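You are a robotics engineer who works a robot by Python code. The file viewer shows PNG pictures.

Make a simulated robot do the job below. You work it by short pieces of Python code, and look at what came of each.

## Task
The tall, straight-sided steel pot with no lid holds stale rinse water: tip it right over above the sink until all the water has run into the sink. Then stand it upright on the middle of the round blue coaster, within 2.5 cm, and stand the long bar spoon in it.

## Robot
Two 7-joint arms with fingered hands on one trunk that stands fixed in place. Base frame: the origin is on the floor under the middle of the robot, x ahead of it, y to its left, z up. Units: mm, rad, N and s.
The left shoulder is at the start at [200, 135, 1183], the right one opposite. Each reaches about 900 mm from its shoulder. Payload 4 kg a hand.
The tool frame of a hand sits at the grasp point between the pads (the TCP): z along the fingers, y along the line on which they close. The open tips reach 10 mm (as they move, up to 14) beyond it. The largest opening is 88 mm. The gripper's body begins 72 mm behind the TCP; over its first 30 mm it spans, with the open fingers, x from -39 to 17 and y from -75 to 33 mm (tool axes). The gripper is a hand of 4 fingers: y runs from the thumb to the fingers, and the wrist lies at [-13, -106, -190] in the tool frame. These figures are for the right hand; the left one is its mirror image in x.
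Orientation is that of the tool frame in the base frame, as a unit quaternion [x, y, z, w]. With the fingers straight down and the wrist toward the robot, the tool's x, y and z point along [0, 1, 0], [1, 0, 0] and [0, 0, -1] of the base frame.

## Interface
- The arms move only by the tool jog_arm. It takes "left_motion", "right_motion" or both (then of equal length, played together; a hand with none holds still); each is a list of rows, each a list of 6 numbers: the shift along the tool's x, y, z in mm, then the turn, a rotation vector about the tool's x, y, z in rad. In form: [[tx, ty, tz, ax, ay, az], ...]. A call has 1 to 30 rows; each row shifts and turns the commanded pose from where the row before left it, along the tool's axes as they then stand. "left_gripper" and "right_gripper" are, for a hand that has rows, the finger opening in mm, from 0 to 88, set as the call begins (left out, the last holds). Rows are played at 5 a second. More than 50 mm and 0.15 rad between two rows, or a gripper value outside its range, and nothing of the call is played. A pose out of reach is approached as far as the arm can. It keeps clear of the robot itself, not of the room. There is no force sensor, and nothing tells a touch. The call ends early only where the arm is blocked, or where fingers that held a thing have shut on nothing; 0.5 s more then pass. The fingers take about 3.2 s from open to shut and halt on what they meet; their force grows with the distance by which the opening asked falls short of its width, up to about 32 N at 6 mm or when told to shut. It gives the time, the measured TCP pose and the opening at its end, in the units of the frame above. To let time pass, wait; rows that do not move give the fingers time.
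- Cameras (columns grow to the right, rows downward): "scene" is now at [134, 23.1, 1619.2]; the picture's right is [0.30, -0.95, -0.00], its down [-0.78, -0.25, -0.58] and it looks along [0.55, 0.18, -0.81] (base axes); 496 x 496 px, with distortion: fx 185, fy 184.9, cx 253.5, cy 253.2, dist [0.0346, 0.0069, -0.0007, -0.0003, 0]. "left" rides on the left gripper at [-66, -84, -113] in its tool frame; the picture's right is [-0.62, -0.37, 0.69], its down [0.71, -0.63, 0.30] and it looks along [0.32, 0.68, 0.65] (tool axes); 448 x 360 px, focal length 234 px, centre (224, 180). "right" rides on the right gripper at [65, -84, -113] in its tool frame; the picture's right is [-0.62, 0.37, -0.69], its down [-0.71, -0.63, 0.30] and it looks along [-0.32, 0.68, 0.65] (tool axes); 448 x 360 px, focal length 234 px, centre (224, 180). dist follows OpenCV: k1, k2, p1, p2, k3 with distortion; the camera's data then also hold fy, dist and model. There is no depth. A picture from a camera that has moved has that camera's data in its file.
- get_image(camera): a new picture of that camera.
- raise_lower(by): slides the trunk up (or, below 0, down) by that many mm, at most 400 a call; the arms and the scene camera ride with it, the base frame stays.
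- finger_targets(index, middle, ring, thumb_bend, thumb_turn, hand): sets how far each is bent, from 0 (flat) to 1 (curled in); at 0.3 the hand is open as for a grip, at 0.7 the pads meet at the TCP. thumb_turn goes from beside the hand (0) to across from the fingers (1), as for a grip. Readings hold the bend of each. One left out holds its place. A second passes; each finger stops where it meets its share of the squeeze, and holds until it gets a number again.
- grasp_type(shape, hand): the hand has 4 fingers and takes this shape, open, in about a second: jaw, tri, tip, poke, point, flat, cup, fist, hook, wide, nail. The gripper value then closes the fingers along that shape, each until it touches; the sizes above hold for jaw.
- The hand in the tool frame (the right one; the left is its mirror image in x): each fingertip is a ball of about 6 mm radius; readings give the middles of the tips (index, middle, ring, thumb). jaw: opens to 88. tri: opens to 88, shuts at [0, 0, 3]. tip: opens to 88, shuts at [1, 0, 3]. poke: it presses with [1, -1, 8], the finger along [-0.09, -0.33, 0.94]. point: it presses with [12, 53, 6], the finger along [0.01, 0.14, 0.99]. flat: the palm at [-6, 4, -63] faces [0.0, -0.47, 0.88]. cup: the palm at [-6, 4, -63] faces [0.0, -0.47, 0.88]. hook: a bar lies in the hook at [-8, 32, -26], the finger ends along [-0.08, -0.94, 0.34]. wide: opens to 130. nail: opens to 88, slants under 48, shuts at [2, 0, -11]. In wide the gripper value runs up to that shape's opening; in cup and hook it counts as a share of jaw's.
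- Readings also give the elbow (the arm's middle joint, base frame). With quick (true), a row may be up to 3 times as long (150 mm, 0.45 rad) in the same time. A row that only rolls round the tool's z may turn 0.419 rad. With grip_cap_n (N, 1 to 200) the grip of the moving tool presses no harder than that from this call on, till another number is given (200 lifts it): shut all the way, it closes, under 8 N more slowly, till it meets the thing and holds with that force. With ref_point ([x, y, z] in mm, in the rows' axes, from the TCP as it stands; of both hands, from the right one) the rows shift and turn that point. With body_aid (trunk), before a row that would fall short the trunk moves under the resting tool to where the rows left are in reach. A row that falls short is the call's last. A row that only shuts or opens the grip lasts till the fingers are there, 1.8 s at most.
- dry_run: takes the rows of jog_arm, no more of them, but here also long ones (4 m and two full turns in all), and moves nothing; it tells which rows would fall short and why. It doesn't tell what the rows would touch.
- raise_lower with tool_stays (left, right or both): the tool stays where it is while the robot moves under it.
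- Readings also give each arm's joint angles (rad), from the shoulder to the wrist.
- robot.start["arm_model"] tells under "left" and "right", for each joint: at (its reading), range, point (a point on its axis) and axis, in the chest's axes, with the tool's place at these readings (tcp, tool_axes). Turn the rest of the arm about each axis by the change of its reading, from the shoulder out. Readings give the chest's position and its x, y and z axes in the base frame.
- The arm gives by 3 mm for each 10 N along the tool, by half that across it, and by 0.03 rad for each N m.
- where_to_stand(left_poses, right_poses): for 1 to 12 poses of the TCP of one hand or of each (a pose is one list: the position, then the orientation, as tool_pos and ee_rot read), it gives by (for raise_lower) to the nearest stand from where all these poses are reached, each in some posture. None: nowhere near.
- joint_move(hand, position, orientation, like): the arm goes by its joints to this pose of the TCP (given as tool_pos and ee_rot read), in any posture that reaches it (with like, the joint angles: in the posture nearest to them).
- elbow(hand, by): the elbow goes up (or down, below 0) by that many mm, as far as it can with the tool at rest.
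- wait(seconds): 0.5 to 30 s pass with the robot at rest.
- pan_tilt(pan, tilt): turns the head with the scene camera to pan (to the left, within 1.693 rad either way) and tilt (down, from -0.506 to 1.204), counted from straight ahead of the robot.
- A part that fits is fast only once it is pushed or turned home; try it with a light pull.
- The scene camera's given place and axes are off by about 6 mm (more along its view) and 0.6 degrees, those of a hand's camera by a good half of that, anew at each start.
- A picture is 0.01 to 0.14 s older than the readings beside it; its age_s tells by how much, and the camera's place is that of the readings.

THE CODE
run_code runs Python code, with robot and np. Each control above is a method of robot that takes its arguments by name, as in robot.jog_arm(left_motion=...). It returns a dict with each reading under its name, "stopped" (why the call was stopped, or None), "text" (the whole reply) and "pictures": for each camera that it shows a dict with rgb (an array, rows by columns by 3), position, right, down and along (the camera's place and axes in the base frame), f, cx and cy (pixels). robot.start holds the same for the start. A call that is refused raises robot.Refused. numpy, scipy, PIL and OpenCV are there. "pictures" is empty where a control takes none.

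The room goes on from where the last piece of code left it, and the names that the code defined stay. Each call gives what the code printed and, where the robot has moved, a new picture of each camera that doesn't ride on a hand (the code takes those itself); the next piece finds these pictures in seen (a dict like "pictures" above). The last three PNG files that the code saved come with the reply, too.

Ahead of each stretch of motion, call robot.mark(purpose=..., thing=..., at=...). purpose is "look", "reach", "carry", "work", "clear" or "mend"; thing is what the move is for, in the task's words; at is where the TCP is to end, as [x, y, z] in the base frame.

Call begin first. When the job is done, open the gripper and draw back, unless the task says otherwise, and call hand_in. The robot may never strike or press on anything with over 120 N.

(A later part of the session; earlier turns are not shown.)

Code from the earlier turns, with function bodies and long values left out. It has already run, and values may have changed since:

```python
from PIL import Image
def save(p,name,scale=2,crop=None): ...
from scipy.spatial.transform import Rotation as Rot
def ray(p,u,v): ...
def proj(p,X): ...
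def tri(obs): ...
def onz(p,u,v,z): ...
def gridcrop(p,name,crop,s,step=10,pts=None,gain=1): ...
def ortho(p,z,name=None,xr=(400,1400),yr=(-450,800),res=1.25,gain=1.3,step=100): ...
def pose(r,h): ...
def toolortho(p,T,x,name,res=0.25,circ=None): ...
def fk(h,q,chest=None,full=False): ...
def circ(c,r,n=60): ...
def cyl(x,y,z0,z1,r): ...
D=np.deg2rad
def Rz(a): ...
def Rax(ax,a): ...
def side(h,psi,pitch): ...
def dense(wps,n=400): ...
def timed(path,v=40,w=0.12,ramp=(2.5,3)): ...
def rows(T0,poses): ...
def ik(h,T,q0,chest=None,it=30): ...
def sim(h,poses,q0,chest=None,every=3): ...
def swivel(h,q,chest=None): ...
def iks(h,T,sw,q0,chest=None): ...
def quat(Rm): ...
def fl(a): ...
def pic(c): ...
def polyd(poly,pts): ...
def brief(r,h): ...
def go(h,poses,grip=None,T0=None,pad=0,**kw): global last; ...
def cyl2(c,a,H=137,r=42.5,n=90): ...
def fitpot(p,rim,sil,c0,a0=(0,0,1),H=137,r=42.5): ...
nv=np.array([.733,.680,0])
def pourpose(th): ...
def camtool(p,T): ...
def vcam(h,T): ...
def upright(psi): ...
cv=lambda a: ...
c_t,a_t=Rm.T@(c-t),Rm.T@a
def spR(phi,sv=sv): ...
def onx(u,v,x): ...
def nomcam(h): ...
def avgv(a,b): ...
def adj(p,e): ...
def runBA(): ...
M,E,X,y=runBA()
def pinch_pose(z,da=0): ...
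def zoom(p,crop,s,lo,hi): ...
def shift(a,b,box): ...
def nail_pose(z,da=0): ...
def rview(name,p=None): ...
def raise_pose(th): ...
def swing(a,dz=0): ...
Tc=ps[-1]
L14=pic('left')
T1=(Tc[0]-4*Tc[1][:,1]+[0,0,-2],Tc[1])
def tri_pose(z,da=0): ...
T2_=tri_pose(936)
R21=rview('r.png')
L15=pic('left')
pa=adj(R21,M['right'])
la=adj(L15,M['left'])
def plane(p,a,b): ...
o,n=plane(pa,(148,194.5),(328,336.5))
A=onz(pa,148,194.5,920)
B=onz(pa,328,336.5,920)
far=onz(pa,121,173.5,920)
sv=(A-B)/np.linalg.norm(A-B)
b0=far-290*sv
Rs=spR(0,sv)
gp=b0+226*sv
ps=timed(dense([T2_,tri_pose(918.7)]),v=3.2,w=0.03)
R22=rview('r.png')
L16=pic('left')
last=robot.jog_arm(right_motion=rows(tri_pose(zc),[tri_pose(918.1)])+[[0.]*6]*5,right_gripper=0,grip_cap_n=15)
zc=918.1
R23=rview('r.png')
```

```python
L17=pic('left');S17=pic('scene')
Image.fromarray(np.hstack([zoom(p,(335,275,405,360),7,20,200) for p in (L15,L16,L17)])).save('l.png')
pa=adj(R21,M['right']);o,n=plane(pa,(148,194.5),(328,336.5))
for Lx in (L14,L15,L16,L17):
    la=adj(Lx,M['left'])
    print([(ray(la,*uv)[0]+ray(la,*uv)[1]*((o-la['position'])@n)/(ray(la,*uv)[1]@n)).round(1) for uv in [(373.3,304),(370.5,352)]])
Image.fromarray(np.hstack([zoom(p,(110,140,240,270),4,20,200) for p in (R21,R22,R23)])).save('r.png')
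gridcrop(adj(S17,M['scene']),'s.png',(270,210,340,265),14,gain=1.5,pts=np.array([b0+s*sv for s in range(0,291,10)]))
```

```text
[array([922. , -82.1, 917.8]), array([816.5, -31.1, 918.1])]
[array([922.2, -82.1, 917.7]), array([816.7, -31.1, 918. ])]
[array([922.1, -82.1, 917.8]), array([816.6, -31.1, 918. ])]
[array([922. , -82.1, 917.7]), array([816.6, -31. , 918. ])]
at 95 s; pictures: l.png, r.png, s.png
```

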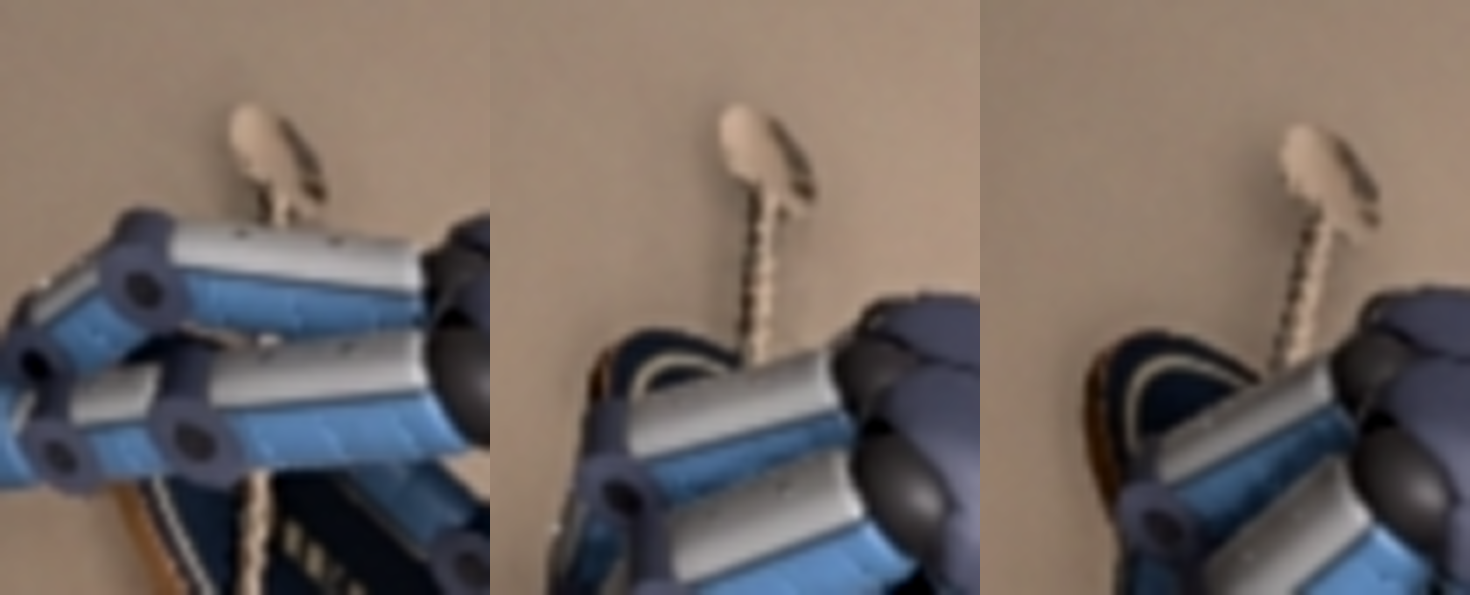

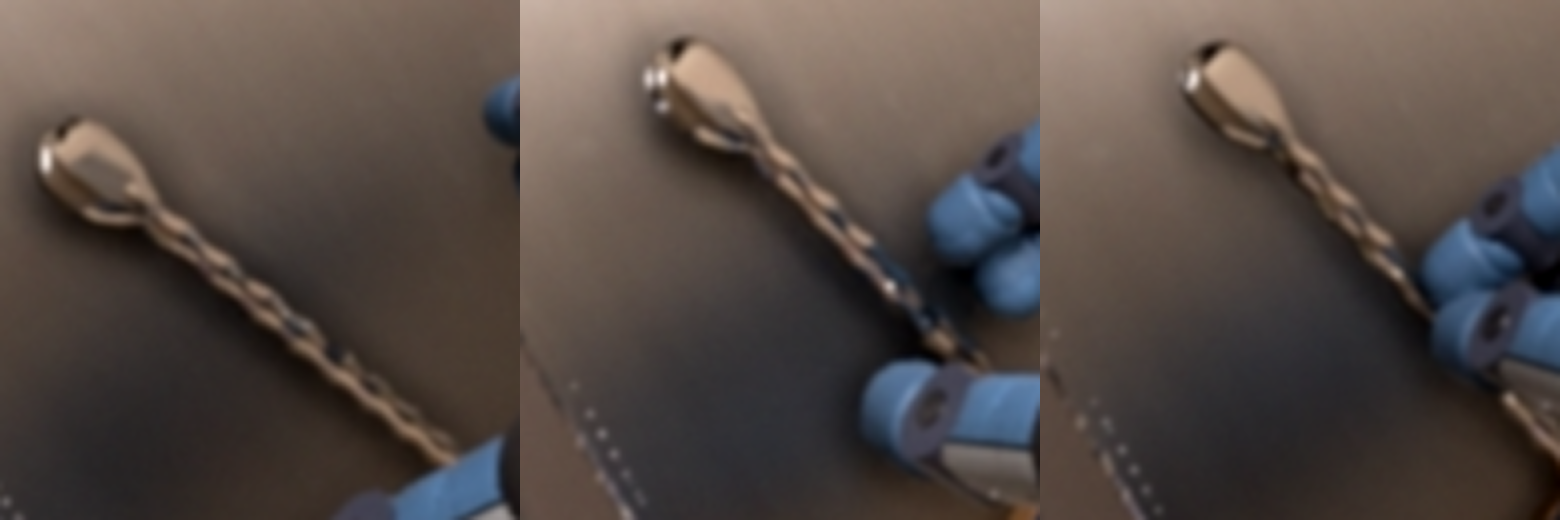

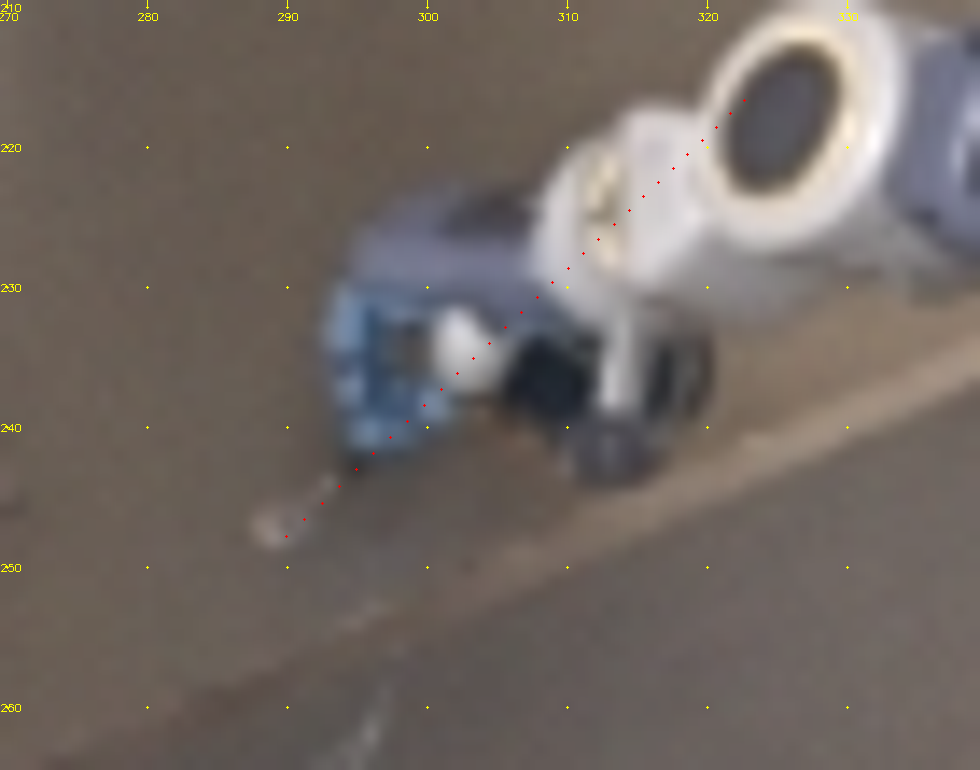

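```python
robot.mark(purpose='mend',thing='long bar spoon, upper handle',at=fl(tri_pose(916)[0]))
go('right',[tri_pose(921),tri_pose(924)],T0=tri_pose(zc));zc=924
last=robot.jog_arm(right_motion=[[0.]*6],right_gripper=20);brief(last,'right')
R24=rview('r.png');save(R24,'r2.png')
L18=pic('left');gridcrop(L18,'l.png',(330,270,420,360),9,step=10,gain=1.3)
```

```text
t 95.9 stopped None
  tool_pos [758.8, -3.9, 927.6]
  ee_rot [0.226, 0.974, 0.002, 0.0]
  gripper_width 0.2
  bend [0.71, 0.72, 1.0, 0.71, 1.0]
  fingertips [[7.5, 4.7, 3.3], [-10.0, 0.8, 0.4], [-21.0, -3.9, -55.0], [-0.2, 1.5, 0.1]]
  joint angles [0.494, 1.178, 0.871, 1.606, -0.513, 0.346, -0.808]
  elbow [516.4, -273.6, 1300.6]
  chest [202.1, 0.2, 1183.1]
t 97.3 stopped None
  tool_pos [758.8, -3.8, 927.4]
  ee_rot [0.226, 0.974, 0.002, 0.0]
  gripper_width 19.6
  bend [0.6, 0.61, 0.95, 0.61, 1.0]
  fingertips [[7.9, 15.8, 3.2], [-6.3, 15.8, 3.5], [-21.4, -6.4, -45.4], [0.2, -17.7, 3.5]]
  joint angles [0.494, 1.178, 0.871, 1.606, -0.513, 0.346, -0.808]
  elbow [514.0, -272.6, 1297.4]
  chest [202.1, 0.2, 1183.2]
tips [[758.7  13.9 924.3]
 [771.4   7.6 924. ]
 [775.2 -19.1 972.8]
 [750.8 -19.6 923.8]] cam [ 665.4  -51.3 1039.5]
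at 97 s; pictures: scene, r.png, r2.png, l.png
```

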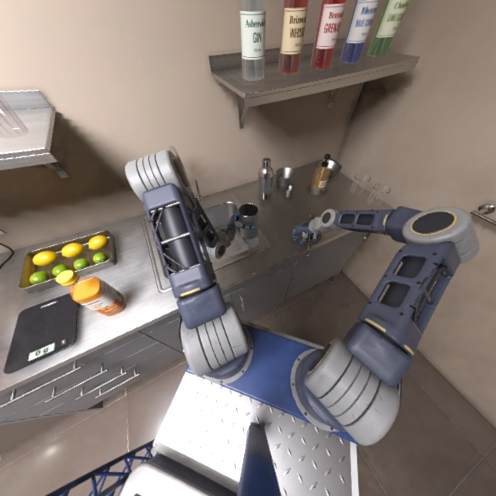

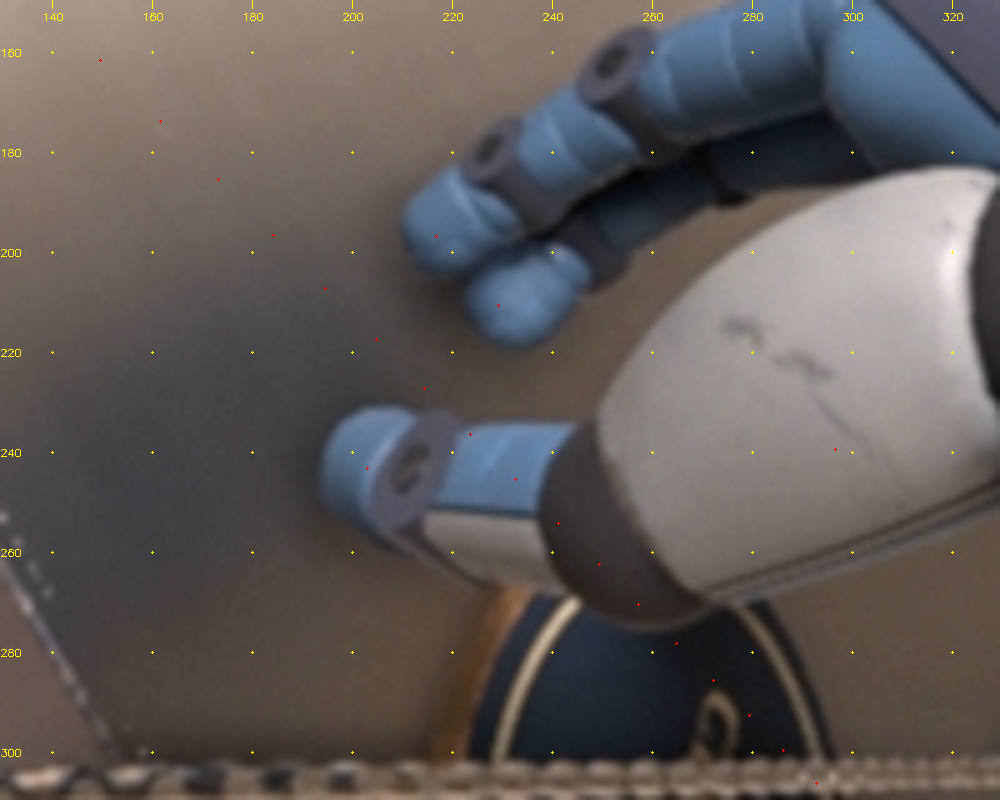

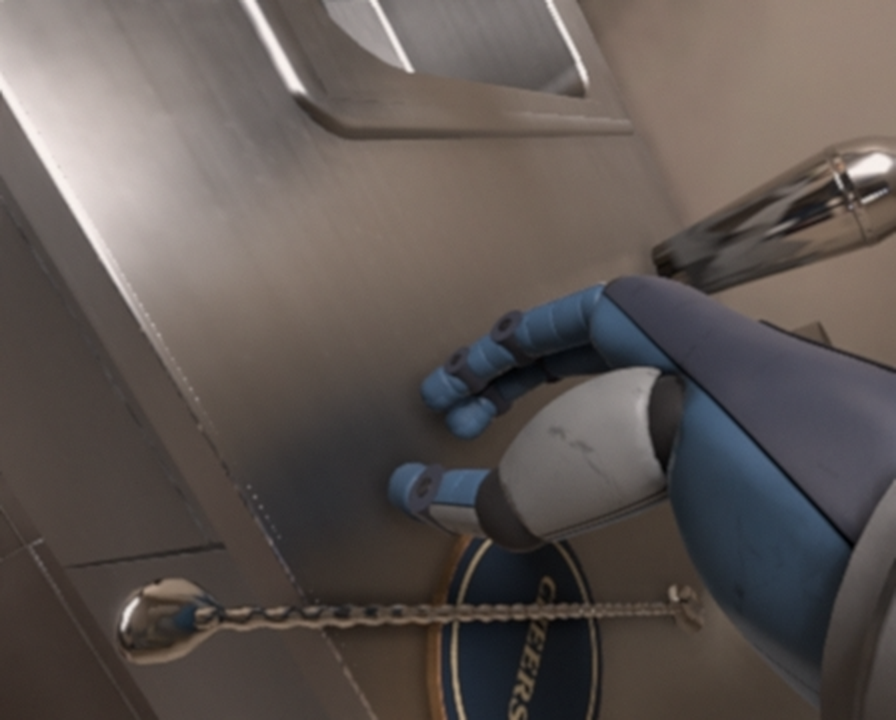

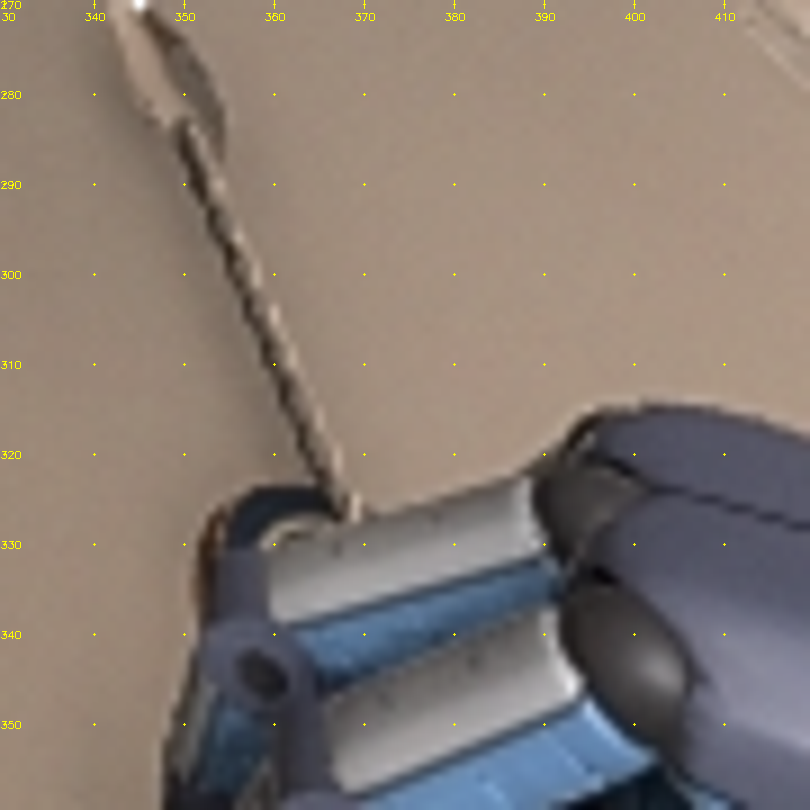

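```python
R25=pic('right');L19=pic('left');S19=pic('scene')
pa=adj(R25,M['right']);la=adj(L19,M['left']);print(shift(R24,R25,(55,285,115,335)))
o,n=plane(pa,(112,308.7),(333,304))
for uv in [(350.3,284),(367.5,326)]:
    o2,d=ray(la,*uv);print(o2+d*((o-o2)@n)/(d@n))
for z in (916,917.5,919):
    A=onz(pa,112,308.7,z);B=onz(pa,333,304,z);far=onz(pa,59,310.5,z);print(z,A.round(1),B.round(1),far.round(1))
e1,e2=onz(pa,122,241,909),onz(pa,186,359,909);print('edge',e1,e2,e1@nv,e2@nv)
ortho(pa,917.5,'r.png',xr=(620,1000),yr=(-200,120),res=0.4,step=20,gain=1.3)
gridcrop(S19,'s.png',(270,200,350,275),12,gain=1.5)
```

```text
(array([0., 0.]), 1.0)
[943.13294524 -44.36992329 916.05481393]
[864.12302668 -48.35851593 915.47010701]
916 [708.9 -56.1 916. ] [936.9 -44.7 916. ] [688.5 -57.4 916. ]
917.5 [708.3 -56.1 917.5] [933.5 -44.8 917.5] [688.1 -57.3 917.5]
919 [707.7 -56.  919. ] [930.1 -44.9 919. ] [687.8 -57.2 919. ]
edge [708.17459787 -25.04200746 909.        ] [758.25907521 -79.00460696 909.        ] 502.0634151651501 502.0807693983109
at 97 s; pictures: r.png, s.png
```

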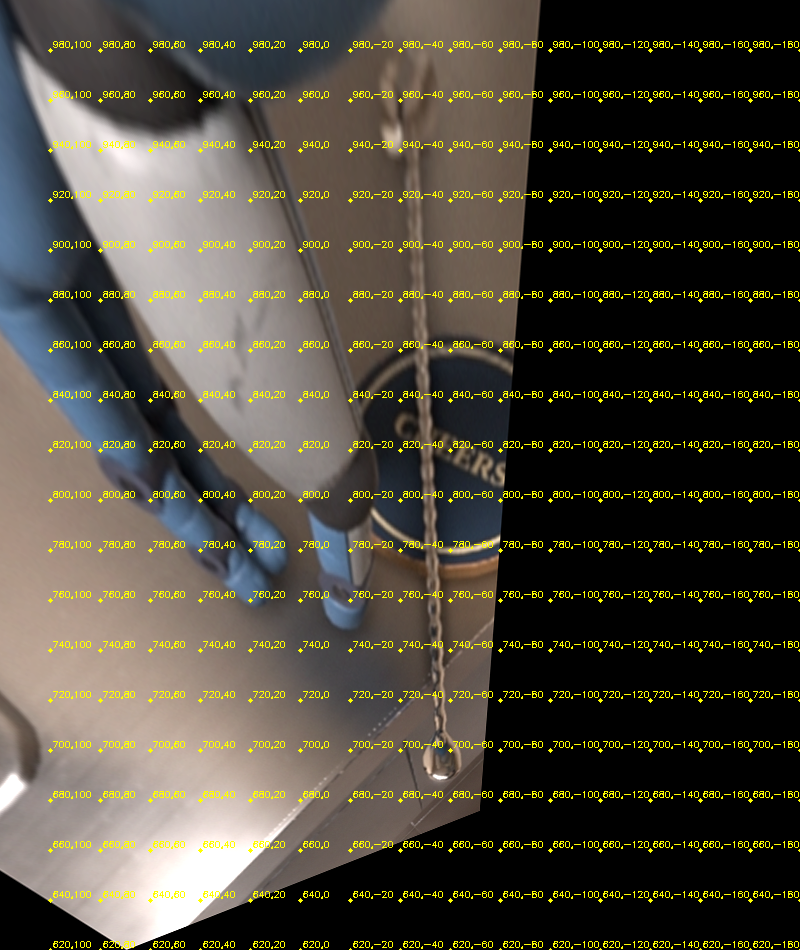

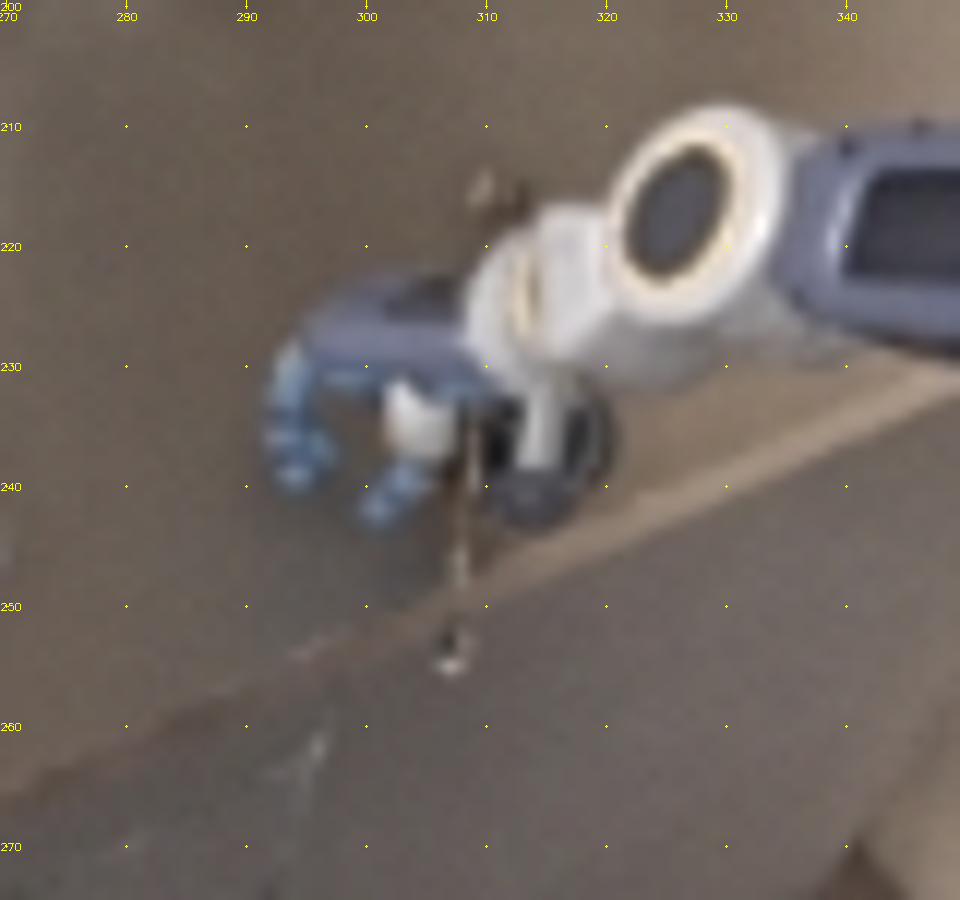

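```python
A=np.array([708.5,-56.1,917]);B=np.array([935,-44.8,917]);sv=(A-B)/np.linalg.norm(A-B);b0=A-270*sv;gp=b0+256*sv
Rs=spR(0,sv)@Rax([1,0,0],D(-42));print(gp,Rs.round(2))
def gpose(back=0,dy=0,zr=-2): return (gp-Rs@[0,-dy,zr+back],Rs)
TR=pose(last,'right');Th=gpose(20)
def mixR(R0,R1,s): return Rot.from_rotvec(s*Rot.from_matrix(R1@R0.T).as_rotvec()).as_matrix()@R0
ps=timed(dense([TR,(TR[0]+[-5,-8,22],mixR(TR[1],Rs,.15)),(np.array([730,-55,955.]),mixR(TR[1],Rs,.8)),Th]),v=20,w=0.11)
TL=pose(last,'left');potc=TL[0]+TL[1]@c_t
for p,Rn in ps:
    tp=np.array(last['right_fingertips'])@Rn.T+p;print(p.round(),np.linalg.norm(np.cross(tp-gp,sv),axis=1).round())
print(robot.dry_run(right_motion=rows(TR,ps+[gpose(0)]))['text']);q=sim('right',ps+[gpose(0)],last['right_joint angles'])
def raise2(s):
    T=gpose(0);el=D(90)*s;yaw=-D(75)*np.clip((s-0.04)/0.96,0,1);Q=Rz(yaw)@Rax(np.cross(sv,[0,0,1]),el)
    pv=b0+8*sv;return pv+Q@(T[0]-pv)+np.array([-25,12,0])*s**1.5+[0,0,12*s**3],Q@T[1]
pr=timed([raise2(s) for s in np.linspace(0,1,200)],v=24,w=0.1,ramp=(4,5))
print(len(pr));q=sim('right',pr,q)
for p,Rn in pr[::2]: print(p.round(),[int(np.linalg.norm((p+Rn@x-potc)[:2])) for x in ([0,40,-30],[65,-84,-113],[35,0,0])])
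print(robot.dry_run(right_motion=rows(TR,ps[1::2]+[gpose(0)]+pr[1::2]+pr[-1:]))['text'])
```

```text
[722.48260963 -55.40241285 917.        ] [[-1.   -0.04 -0.03]
 [-0.05  0.74  0.67]
 [ 0.    0.67 -0.74]]
[758.  -5. 931.] [67. 61. 67. 35.]
[756.  -8. 942.] [68. 62. 75. 37.]
[752. -15. 950.] [66. 60. 79. 36.]
[747. -23. 952.] [61. 57. 77. 32.]
[743. -31. 954.] [56. 53. 76. 29.]
[738. -40. 954.] [52. 50. 77. 27.]
[734. -48. 955.] [49. 47. 77. 27.]
[729. -57. 954.] [46. 45. 78. 28.]
[726. -63. 943.] [34. 33. 70. 22.]
[724. -66. 933.] [25. 24. 65. 22.]
[723. -67. 930.] [22. 21. 64. 23.]
every row is in reach
right fingertips at the last pose, as now bent (base frame): [[714.0, -39.0, 923.0], [729.0, -39.0, 924.0], [746.0, -87.0, 946.0], [723.0, -64.0, 902.0]]
0 [758.  -5. 931.] [ 0.51  1.19  0.89  1.6  -0.51  0.36 -0.83] err 0.0 elb [ 513. -278. 1295.] wr [ 723. -109. 1119.]
3 [747. -23. 952.] [ 0.74  1.4   1.17  1.59 -0.5   0.53 -1.12] err 0.0 elb [ 486. -353. 1229.] wr [ 723. -171. 1110.]
6 [734. -48. 955.] [ 0.87  1.67  1.36  1.48 -0.44  0.84 -1.45] err 0.0 elb [ 457. -387. 1138.] wr [ 732. -235. 1067.]
9 [724. -66. 933.] [ 0.87  1.86  1.45  1.29 -0.38  1.13 -1.68] err 0.0 elb [ 449. -376. 1076.] wr [ 745. -270. 1006.]
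11 [722. -54. 916.] [ 0.85  1.9   1.44  1.27 -0.39  1.13 -1.72] err 0.0 elb [ 452. -367. 1063.] wr [ 745. -259.  986.]
26
0 [722. -54. 918.] [ 0.85  1.89  1.44  1.27 -0.39  1.13 -1.7 ] err 0.0 elb [ 453. -367. 1065.] wr [ 746. -259.  988.]
3 [724. -34. 954.] [ 0.85  1.82  1.43  1.37 -0.33  1.   -1.51] err 0.0 elb [ 456. -373. 1087.] wr [ 741. -240. 1021.]
6 [ 741.    9. 1005.] [ 0.83  1.73  1.43  1.5  -0.24  0.72 -1.23] err 0.0 elb [ 467. -372. 1121.] wr [ 733. -199. 1066.]
9 [ 775.   43. 1054.] [ 0.76  1.64  1.43  1.52 -0.13  0.5  -0.98] err 0.0 elb [ 485. -357. 1154.] wr [ 739. -166. 1105.]
12 [ 819.   59. 1097.] [ 0.7   1.57  1.43  1.47 -0.    0.34 -0.78] err 0.0 elb [ 500. -339. 1178.] wr [ 753. -144. 1136.]
15 [ 866.   56. 1132.] [ 0.65  1.53  1.45  1.4   0.12  0.21 -0.62] err 0.0 elb [ 509. -325. 1192.] wr [ 768. -136. 1157.]
18 [ 908.   33. 1157.] [ 0.64  1.54  1.49  1.35  0.23  0.07 -0.51] err 0.0 elb [ 512. -320. 1190.] wr [ 777. -140. 1168.]
21 [ 937.   -4. 1173.] [ 0.66  1.62  1.59  1.35  0.29 -0.09 -0.45] err 0.0 elb [ 507. -327. 1167.] wr [ 777. -152. 1168.]
24 [ 946.  -28. 1177.] [ 0.68  1.69  1.67  1.38  0.28 -0.19 -0.43] err 0.0 elb [ 502. -332. 1145.] wr [ 772. -159. 1165.]
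25 [ 946.  -29. 1177.] [ 0.68  1.69  1.68  1.38  0.28 -0.2  -0.43] err 0.0 elb [ 502. -332. 1143.] wr [ 772. -159. 1164.]
[722. -54. 918.] [270, 421, 280]
[723. -47. 939.] [264, 412, 272]
[728. -19. 971.] [239, 377, 240]
[ 741.    9. 1005.] [220, 341, 209]
[ 762.   33. 1038.] [212, 307, 185]
[ 789.   50. 1069.] [219, 282, 176]
[ 819.   59. 1097.] [238, 267, 184]
[ 850.   59. 1121.] [266, 264, 207]
[ 881.   51. 1141.] [299, 273, 239]
[ 908.   33. 1157.] [334, 292, 276]
[ 930.    9. 1169.] [368, 315, 313]
[ 942.  -15. 1175.] [393, 336, 342]
[ 946.  -28. 1177.] [404, 346, 356]
every row is in reach
right fingertips at the last pose, as now bent (base frame): [[962.0, -29.0, 1186.0], [961.0, -30.0, 1171.0], [921.0, -66.0, 1156.0], [931.0, -17.0, 1177.0]]
at 97 s; pictures: scene
```

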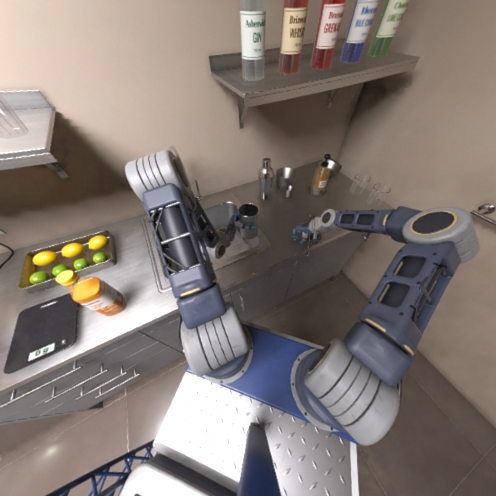

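```python
robot.mark(purpose='mend',thing='long bar spoon, upper handle',at=fl(gpose(0)[0]))
go('right',ps,T0=tri_pose(zc) if False else TR)
R26=rview('r.png');save(R26,'r2.png')
L20=pic('left');save(L20,'l.png');print(Th[0])
```

```text
t 100.0 stopped None
  tool_pos [723.4, -65.9, 931.6]
  ee_rot [-0.027, 0.933, 0.359, -0.012]
  gripper_width 19.9
  bend [0.6, 0.61, 0.95, 0.6, 1.0]
  fingertips [[7.9, 15.8, 3.2], [-6.3, 15.8, 3.5], [-21.4, -6.4, -45.4], [-0.1, -16.9, 2.1]]
  joint angles [0.869, 1.852, 1.431, 1.274, -0.351, 1.152, -1.719]
  elbow [449.7, -378.8, 1078.2]
  chest [202.1, -0.0, 1182.8]
tips [[714.7 -52.5 939.8]
 [728.9 -51.5 939.6]
 [746.9 -99.8 960.9]
 [724.1 -77.  918.7]] cam [ 667.5 -208.4  958.2]
[723.08275138 -67.43180265 930.37660686]
at 100 s; pictures: scene, r.png, r2.png, l.png
```

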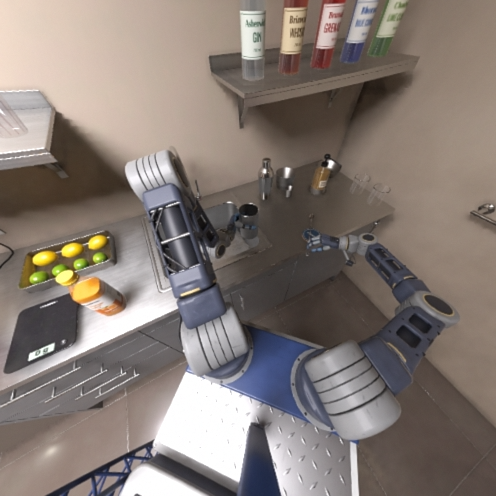

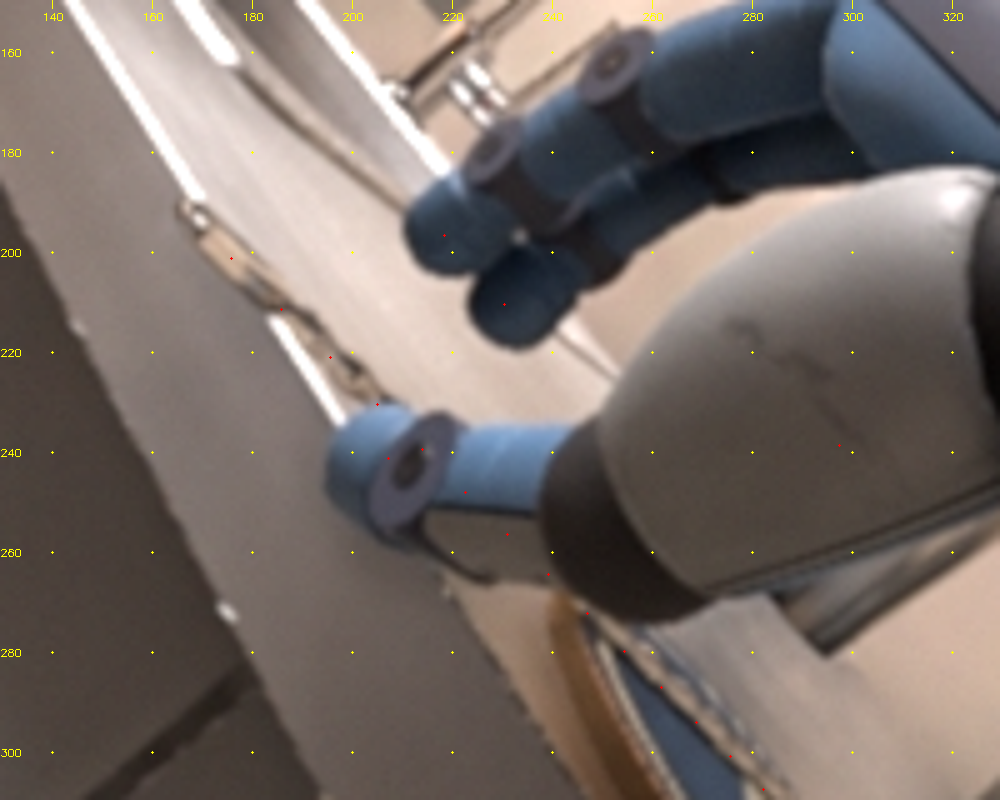

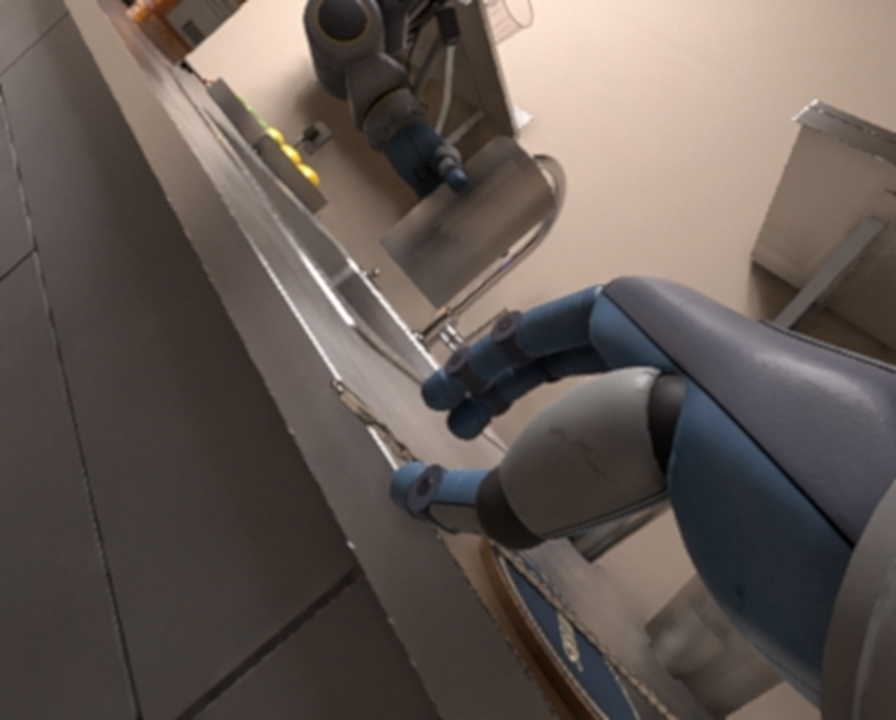

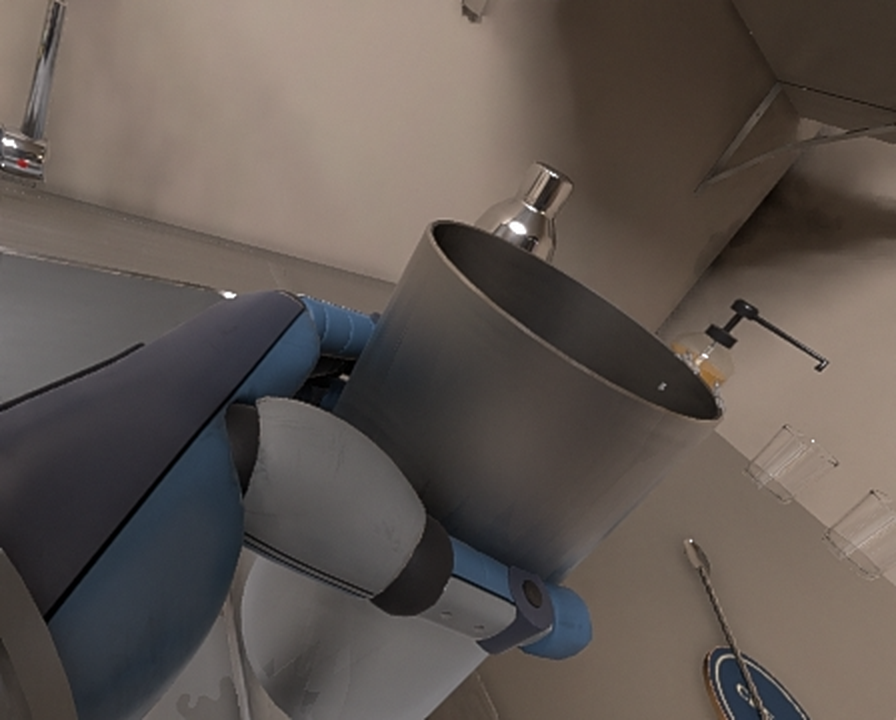

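```python
gp[2]=918;b0[2]=918;gp=gp-0.5*sv
Rs=spR(0,sv)@Rax([1,0,0],D(-45))
def gpose(back=0,dy=0,zr=-3.5): return (gp-Rs@[0,-dy,zr+back],Rs)
ps=timed(dense([Th,gpose(0)]),v=8)
go('right',ps,T0=Th,grip=16)
t,Rm=pose(last,'right');print('rod in tool',Rm.T@(gp-t))
R27=rview('r.png')
```

```text
t 101.6 stopped None
  tool_pos [722.3, -53.4, 916.1]
  ee_rot [-0.027, 0.925, 0.379, -0.011]
  gripper_width 16.6
  bend [0.63, 0.62, 0.95, 0.62, 1.0]
  fingertips [[6.1, 13.9, 3.5], [-6.4, 14.3, 2.9], [-21.4, -6.4, -45.4], [0.4, -15.1, 1.8]]
  joint angles [0.834, 1.841, 1.344, 1.246, -0.22, 1.133, -1.831]
  elbow [456.9, -366.1, 1076.2]
  chest [202.0, -0.0, 1182.7]
rod in tool [-0.56579858 -0.10179885 -2.7667887 ]
tips [[715.5 -41.4 923.4]
 [728.  -40.8 924.1]
 [745.8 -88.5 944. ]
 [722.5 -62.9 904.2]] cam [ 666.  -194.6  935.7]
at 102 s; pictures: scene, r.png
```

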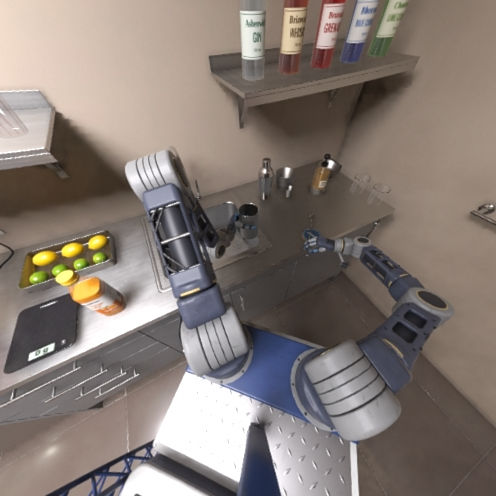

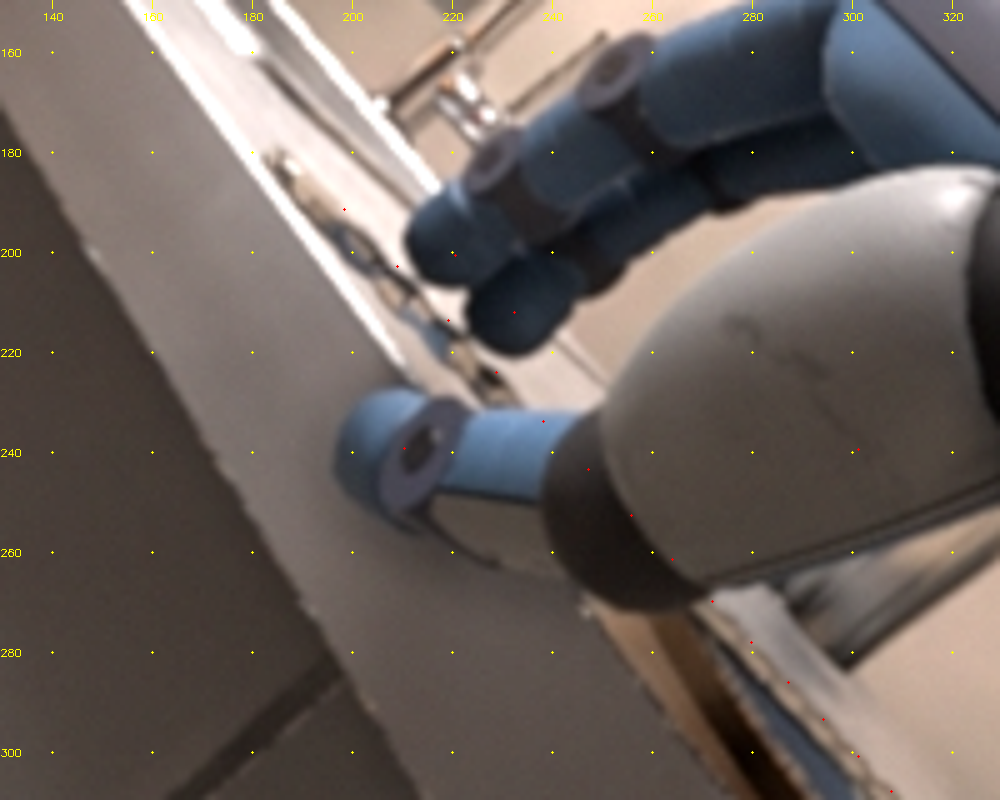

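```python
last=robot.jog_arm(right_motion=[[0.]*6]*8,right_gripper=0,grip_cap_n=6);brief(last,'right')
R28=rview('r.png');save(R28,'r2.png')
L21=pic('left');Image.fromarray(np.hstack([zoom(p,(325,260,415,360),7,20,200) for p in (L20,L21)])).save('l.png')
```

```text
t 104.2 stopped None
  tool_pos [723.3, -54.2, 918.5]
  ee_rot [-0.027, 0.925, 0.379, -0.011]
  gripper_width 0.1
  bend [0.7, 0.71, 1.0, 0.71, 1.0]
  fingertips [[8.6, 2.7, 3.2], [-6.6, 1.2, 4.5], [-20.6, -4.1, -55.3], [1.3, -4.1, 2.0]]
  joint angles [0.834, 1.841, 1.346, 1.248, -0.22, 1.133, -1.829]
  elbow [458.1, -367.9, 1082.0]
  chest [202.0, -0.0, 1182.8]
tips [[714.5 -50.5 918.1]
 [729.7 -49.8 916.1]
 [746.3 -94.7 955. ]
 [722.1 -55.8 914.2]] cam [ 667.1 -195.5  937.7]
at 104 s; pictures: scene, r.png, r2.png, l.png
```

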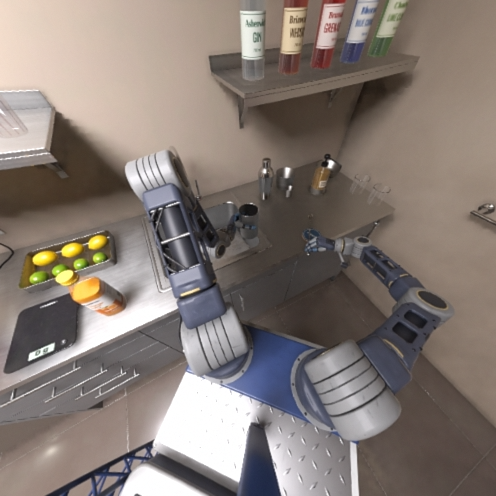

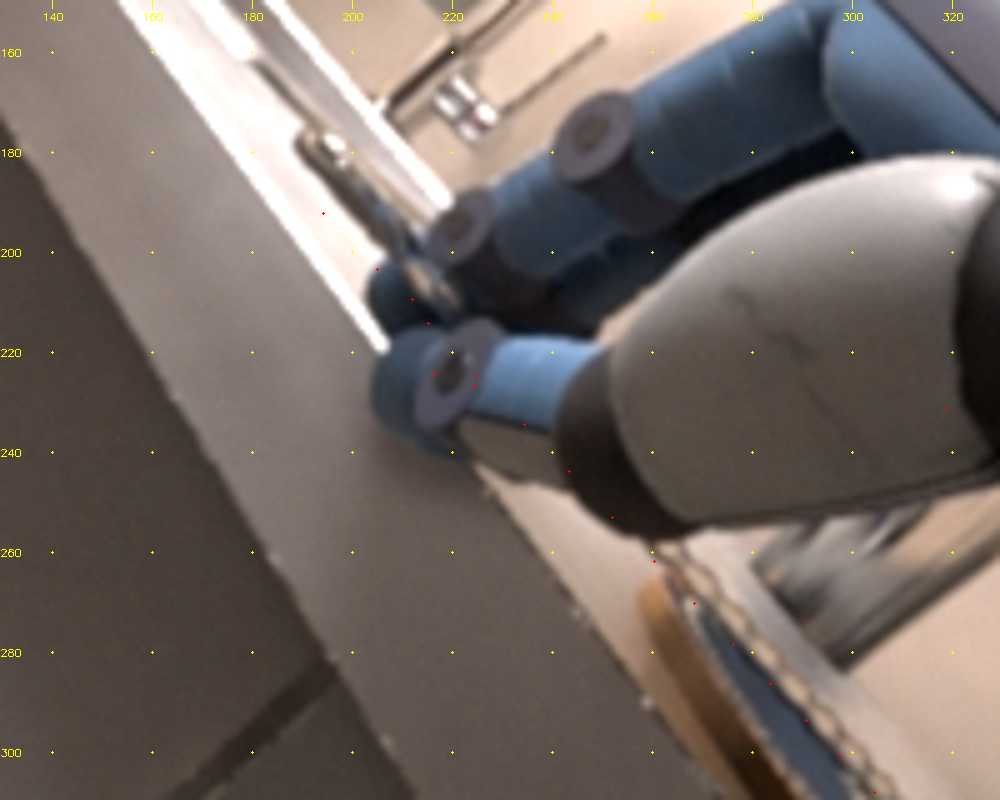

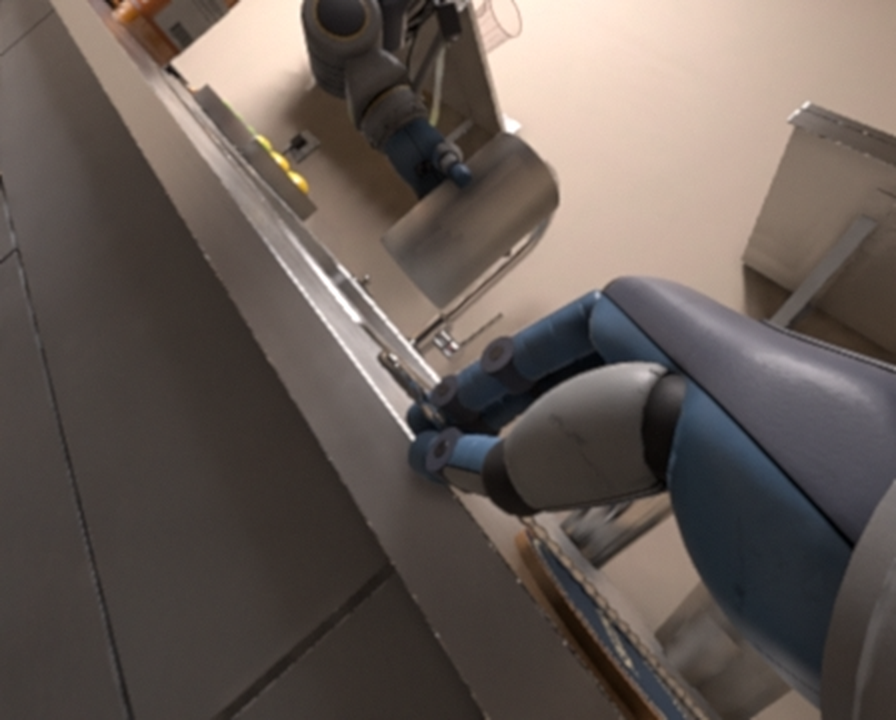

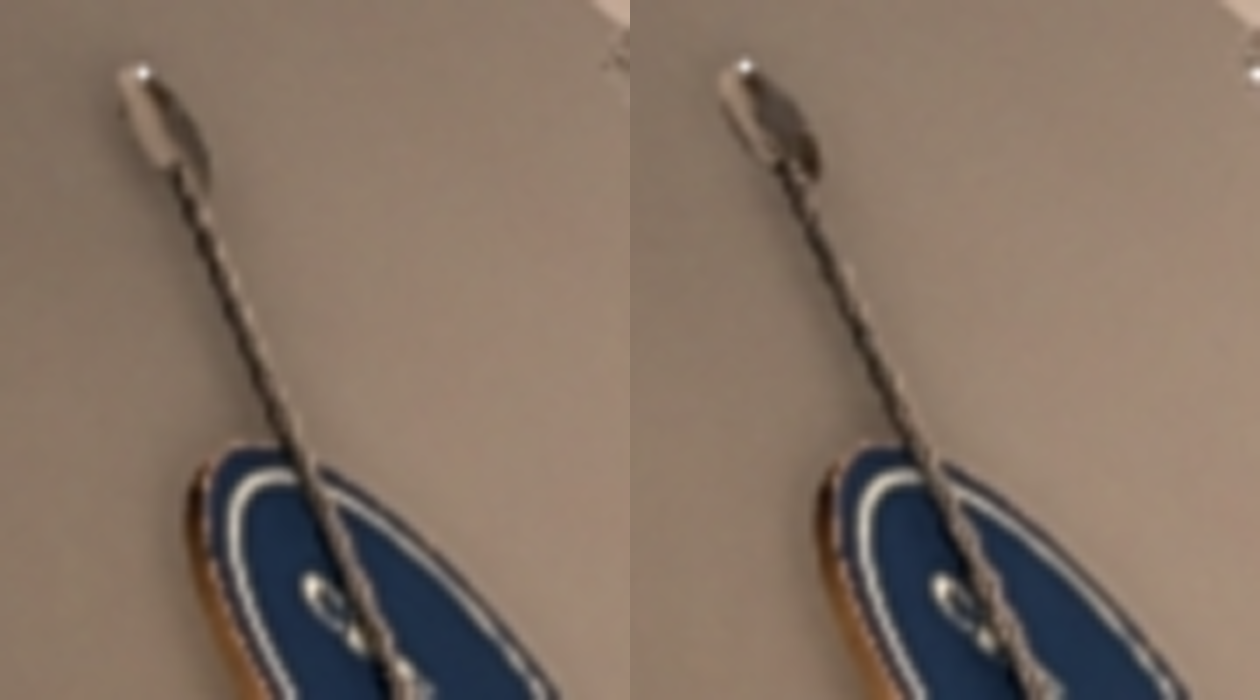

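```python
Tg2=gpose(0)
def raise2(s):
    el=D(90)*s;yaw=-D(72)*np.clip((s-0.02)/0.98,0,1);Q=Rz(yaw)@Rax(np.cross(sv,[0,0,1]),el)
    pv=b0+8*sv;return pv+Q@(Tg2[0]-pv)+np.array([-25,12,0])*s**1.5+[0,0,12*s**3],Q@Tg2[1]
robot.mark(purpose='carry',thing='long bar spoon',at=fl(raise2(1)[0]))
pr=timed([raise2(s) for s in np.linspace(0,0.12,50)],v=14,ramp=(4,2))
go('right',pr,T0=Tg2)
R29=pic('right');gridcrop(R29,'r.png',(150,140,330,310),6,step=20,gain=1.4);save(R29,'r2.png')
L22=pic('left');gridcrop(L22,'l.png',(280,200,448,360),5,step=20,gain=1.3)
```

```text
t 106.3 stopped None
  tool_pos [725.3, -21.4, 962.3]
  ee_rot [0.066, 0.918, 0.384, -0.074]
  gripper_width 0.1
  bend [0.7, 0.71, 1.0, 0.71, 1.0]
  fingertips [[8.6, 2.7, 3.2], [-6.5, -0.8, 3.0], [-20.6, -4.1, -55.3], [0.2, -4.4, 1.7]]
  joint angles [0.848, 1.761, 1.335, 1.41, -0.131, 0.915, -1.606]
  elbow [457.5, -376.1, 1106.7]
  chest [202.1, -0.0, 1182.7]
at 106 s; pictures: scene, r.png, r2.png, l.png
```

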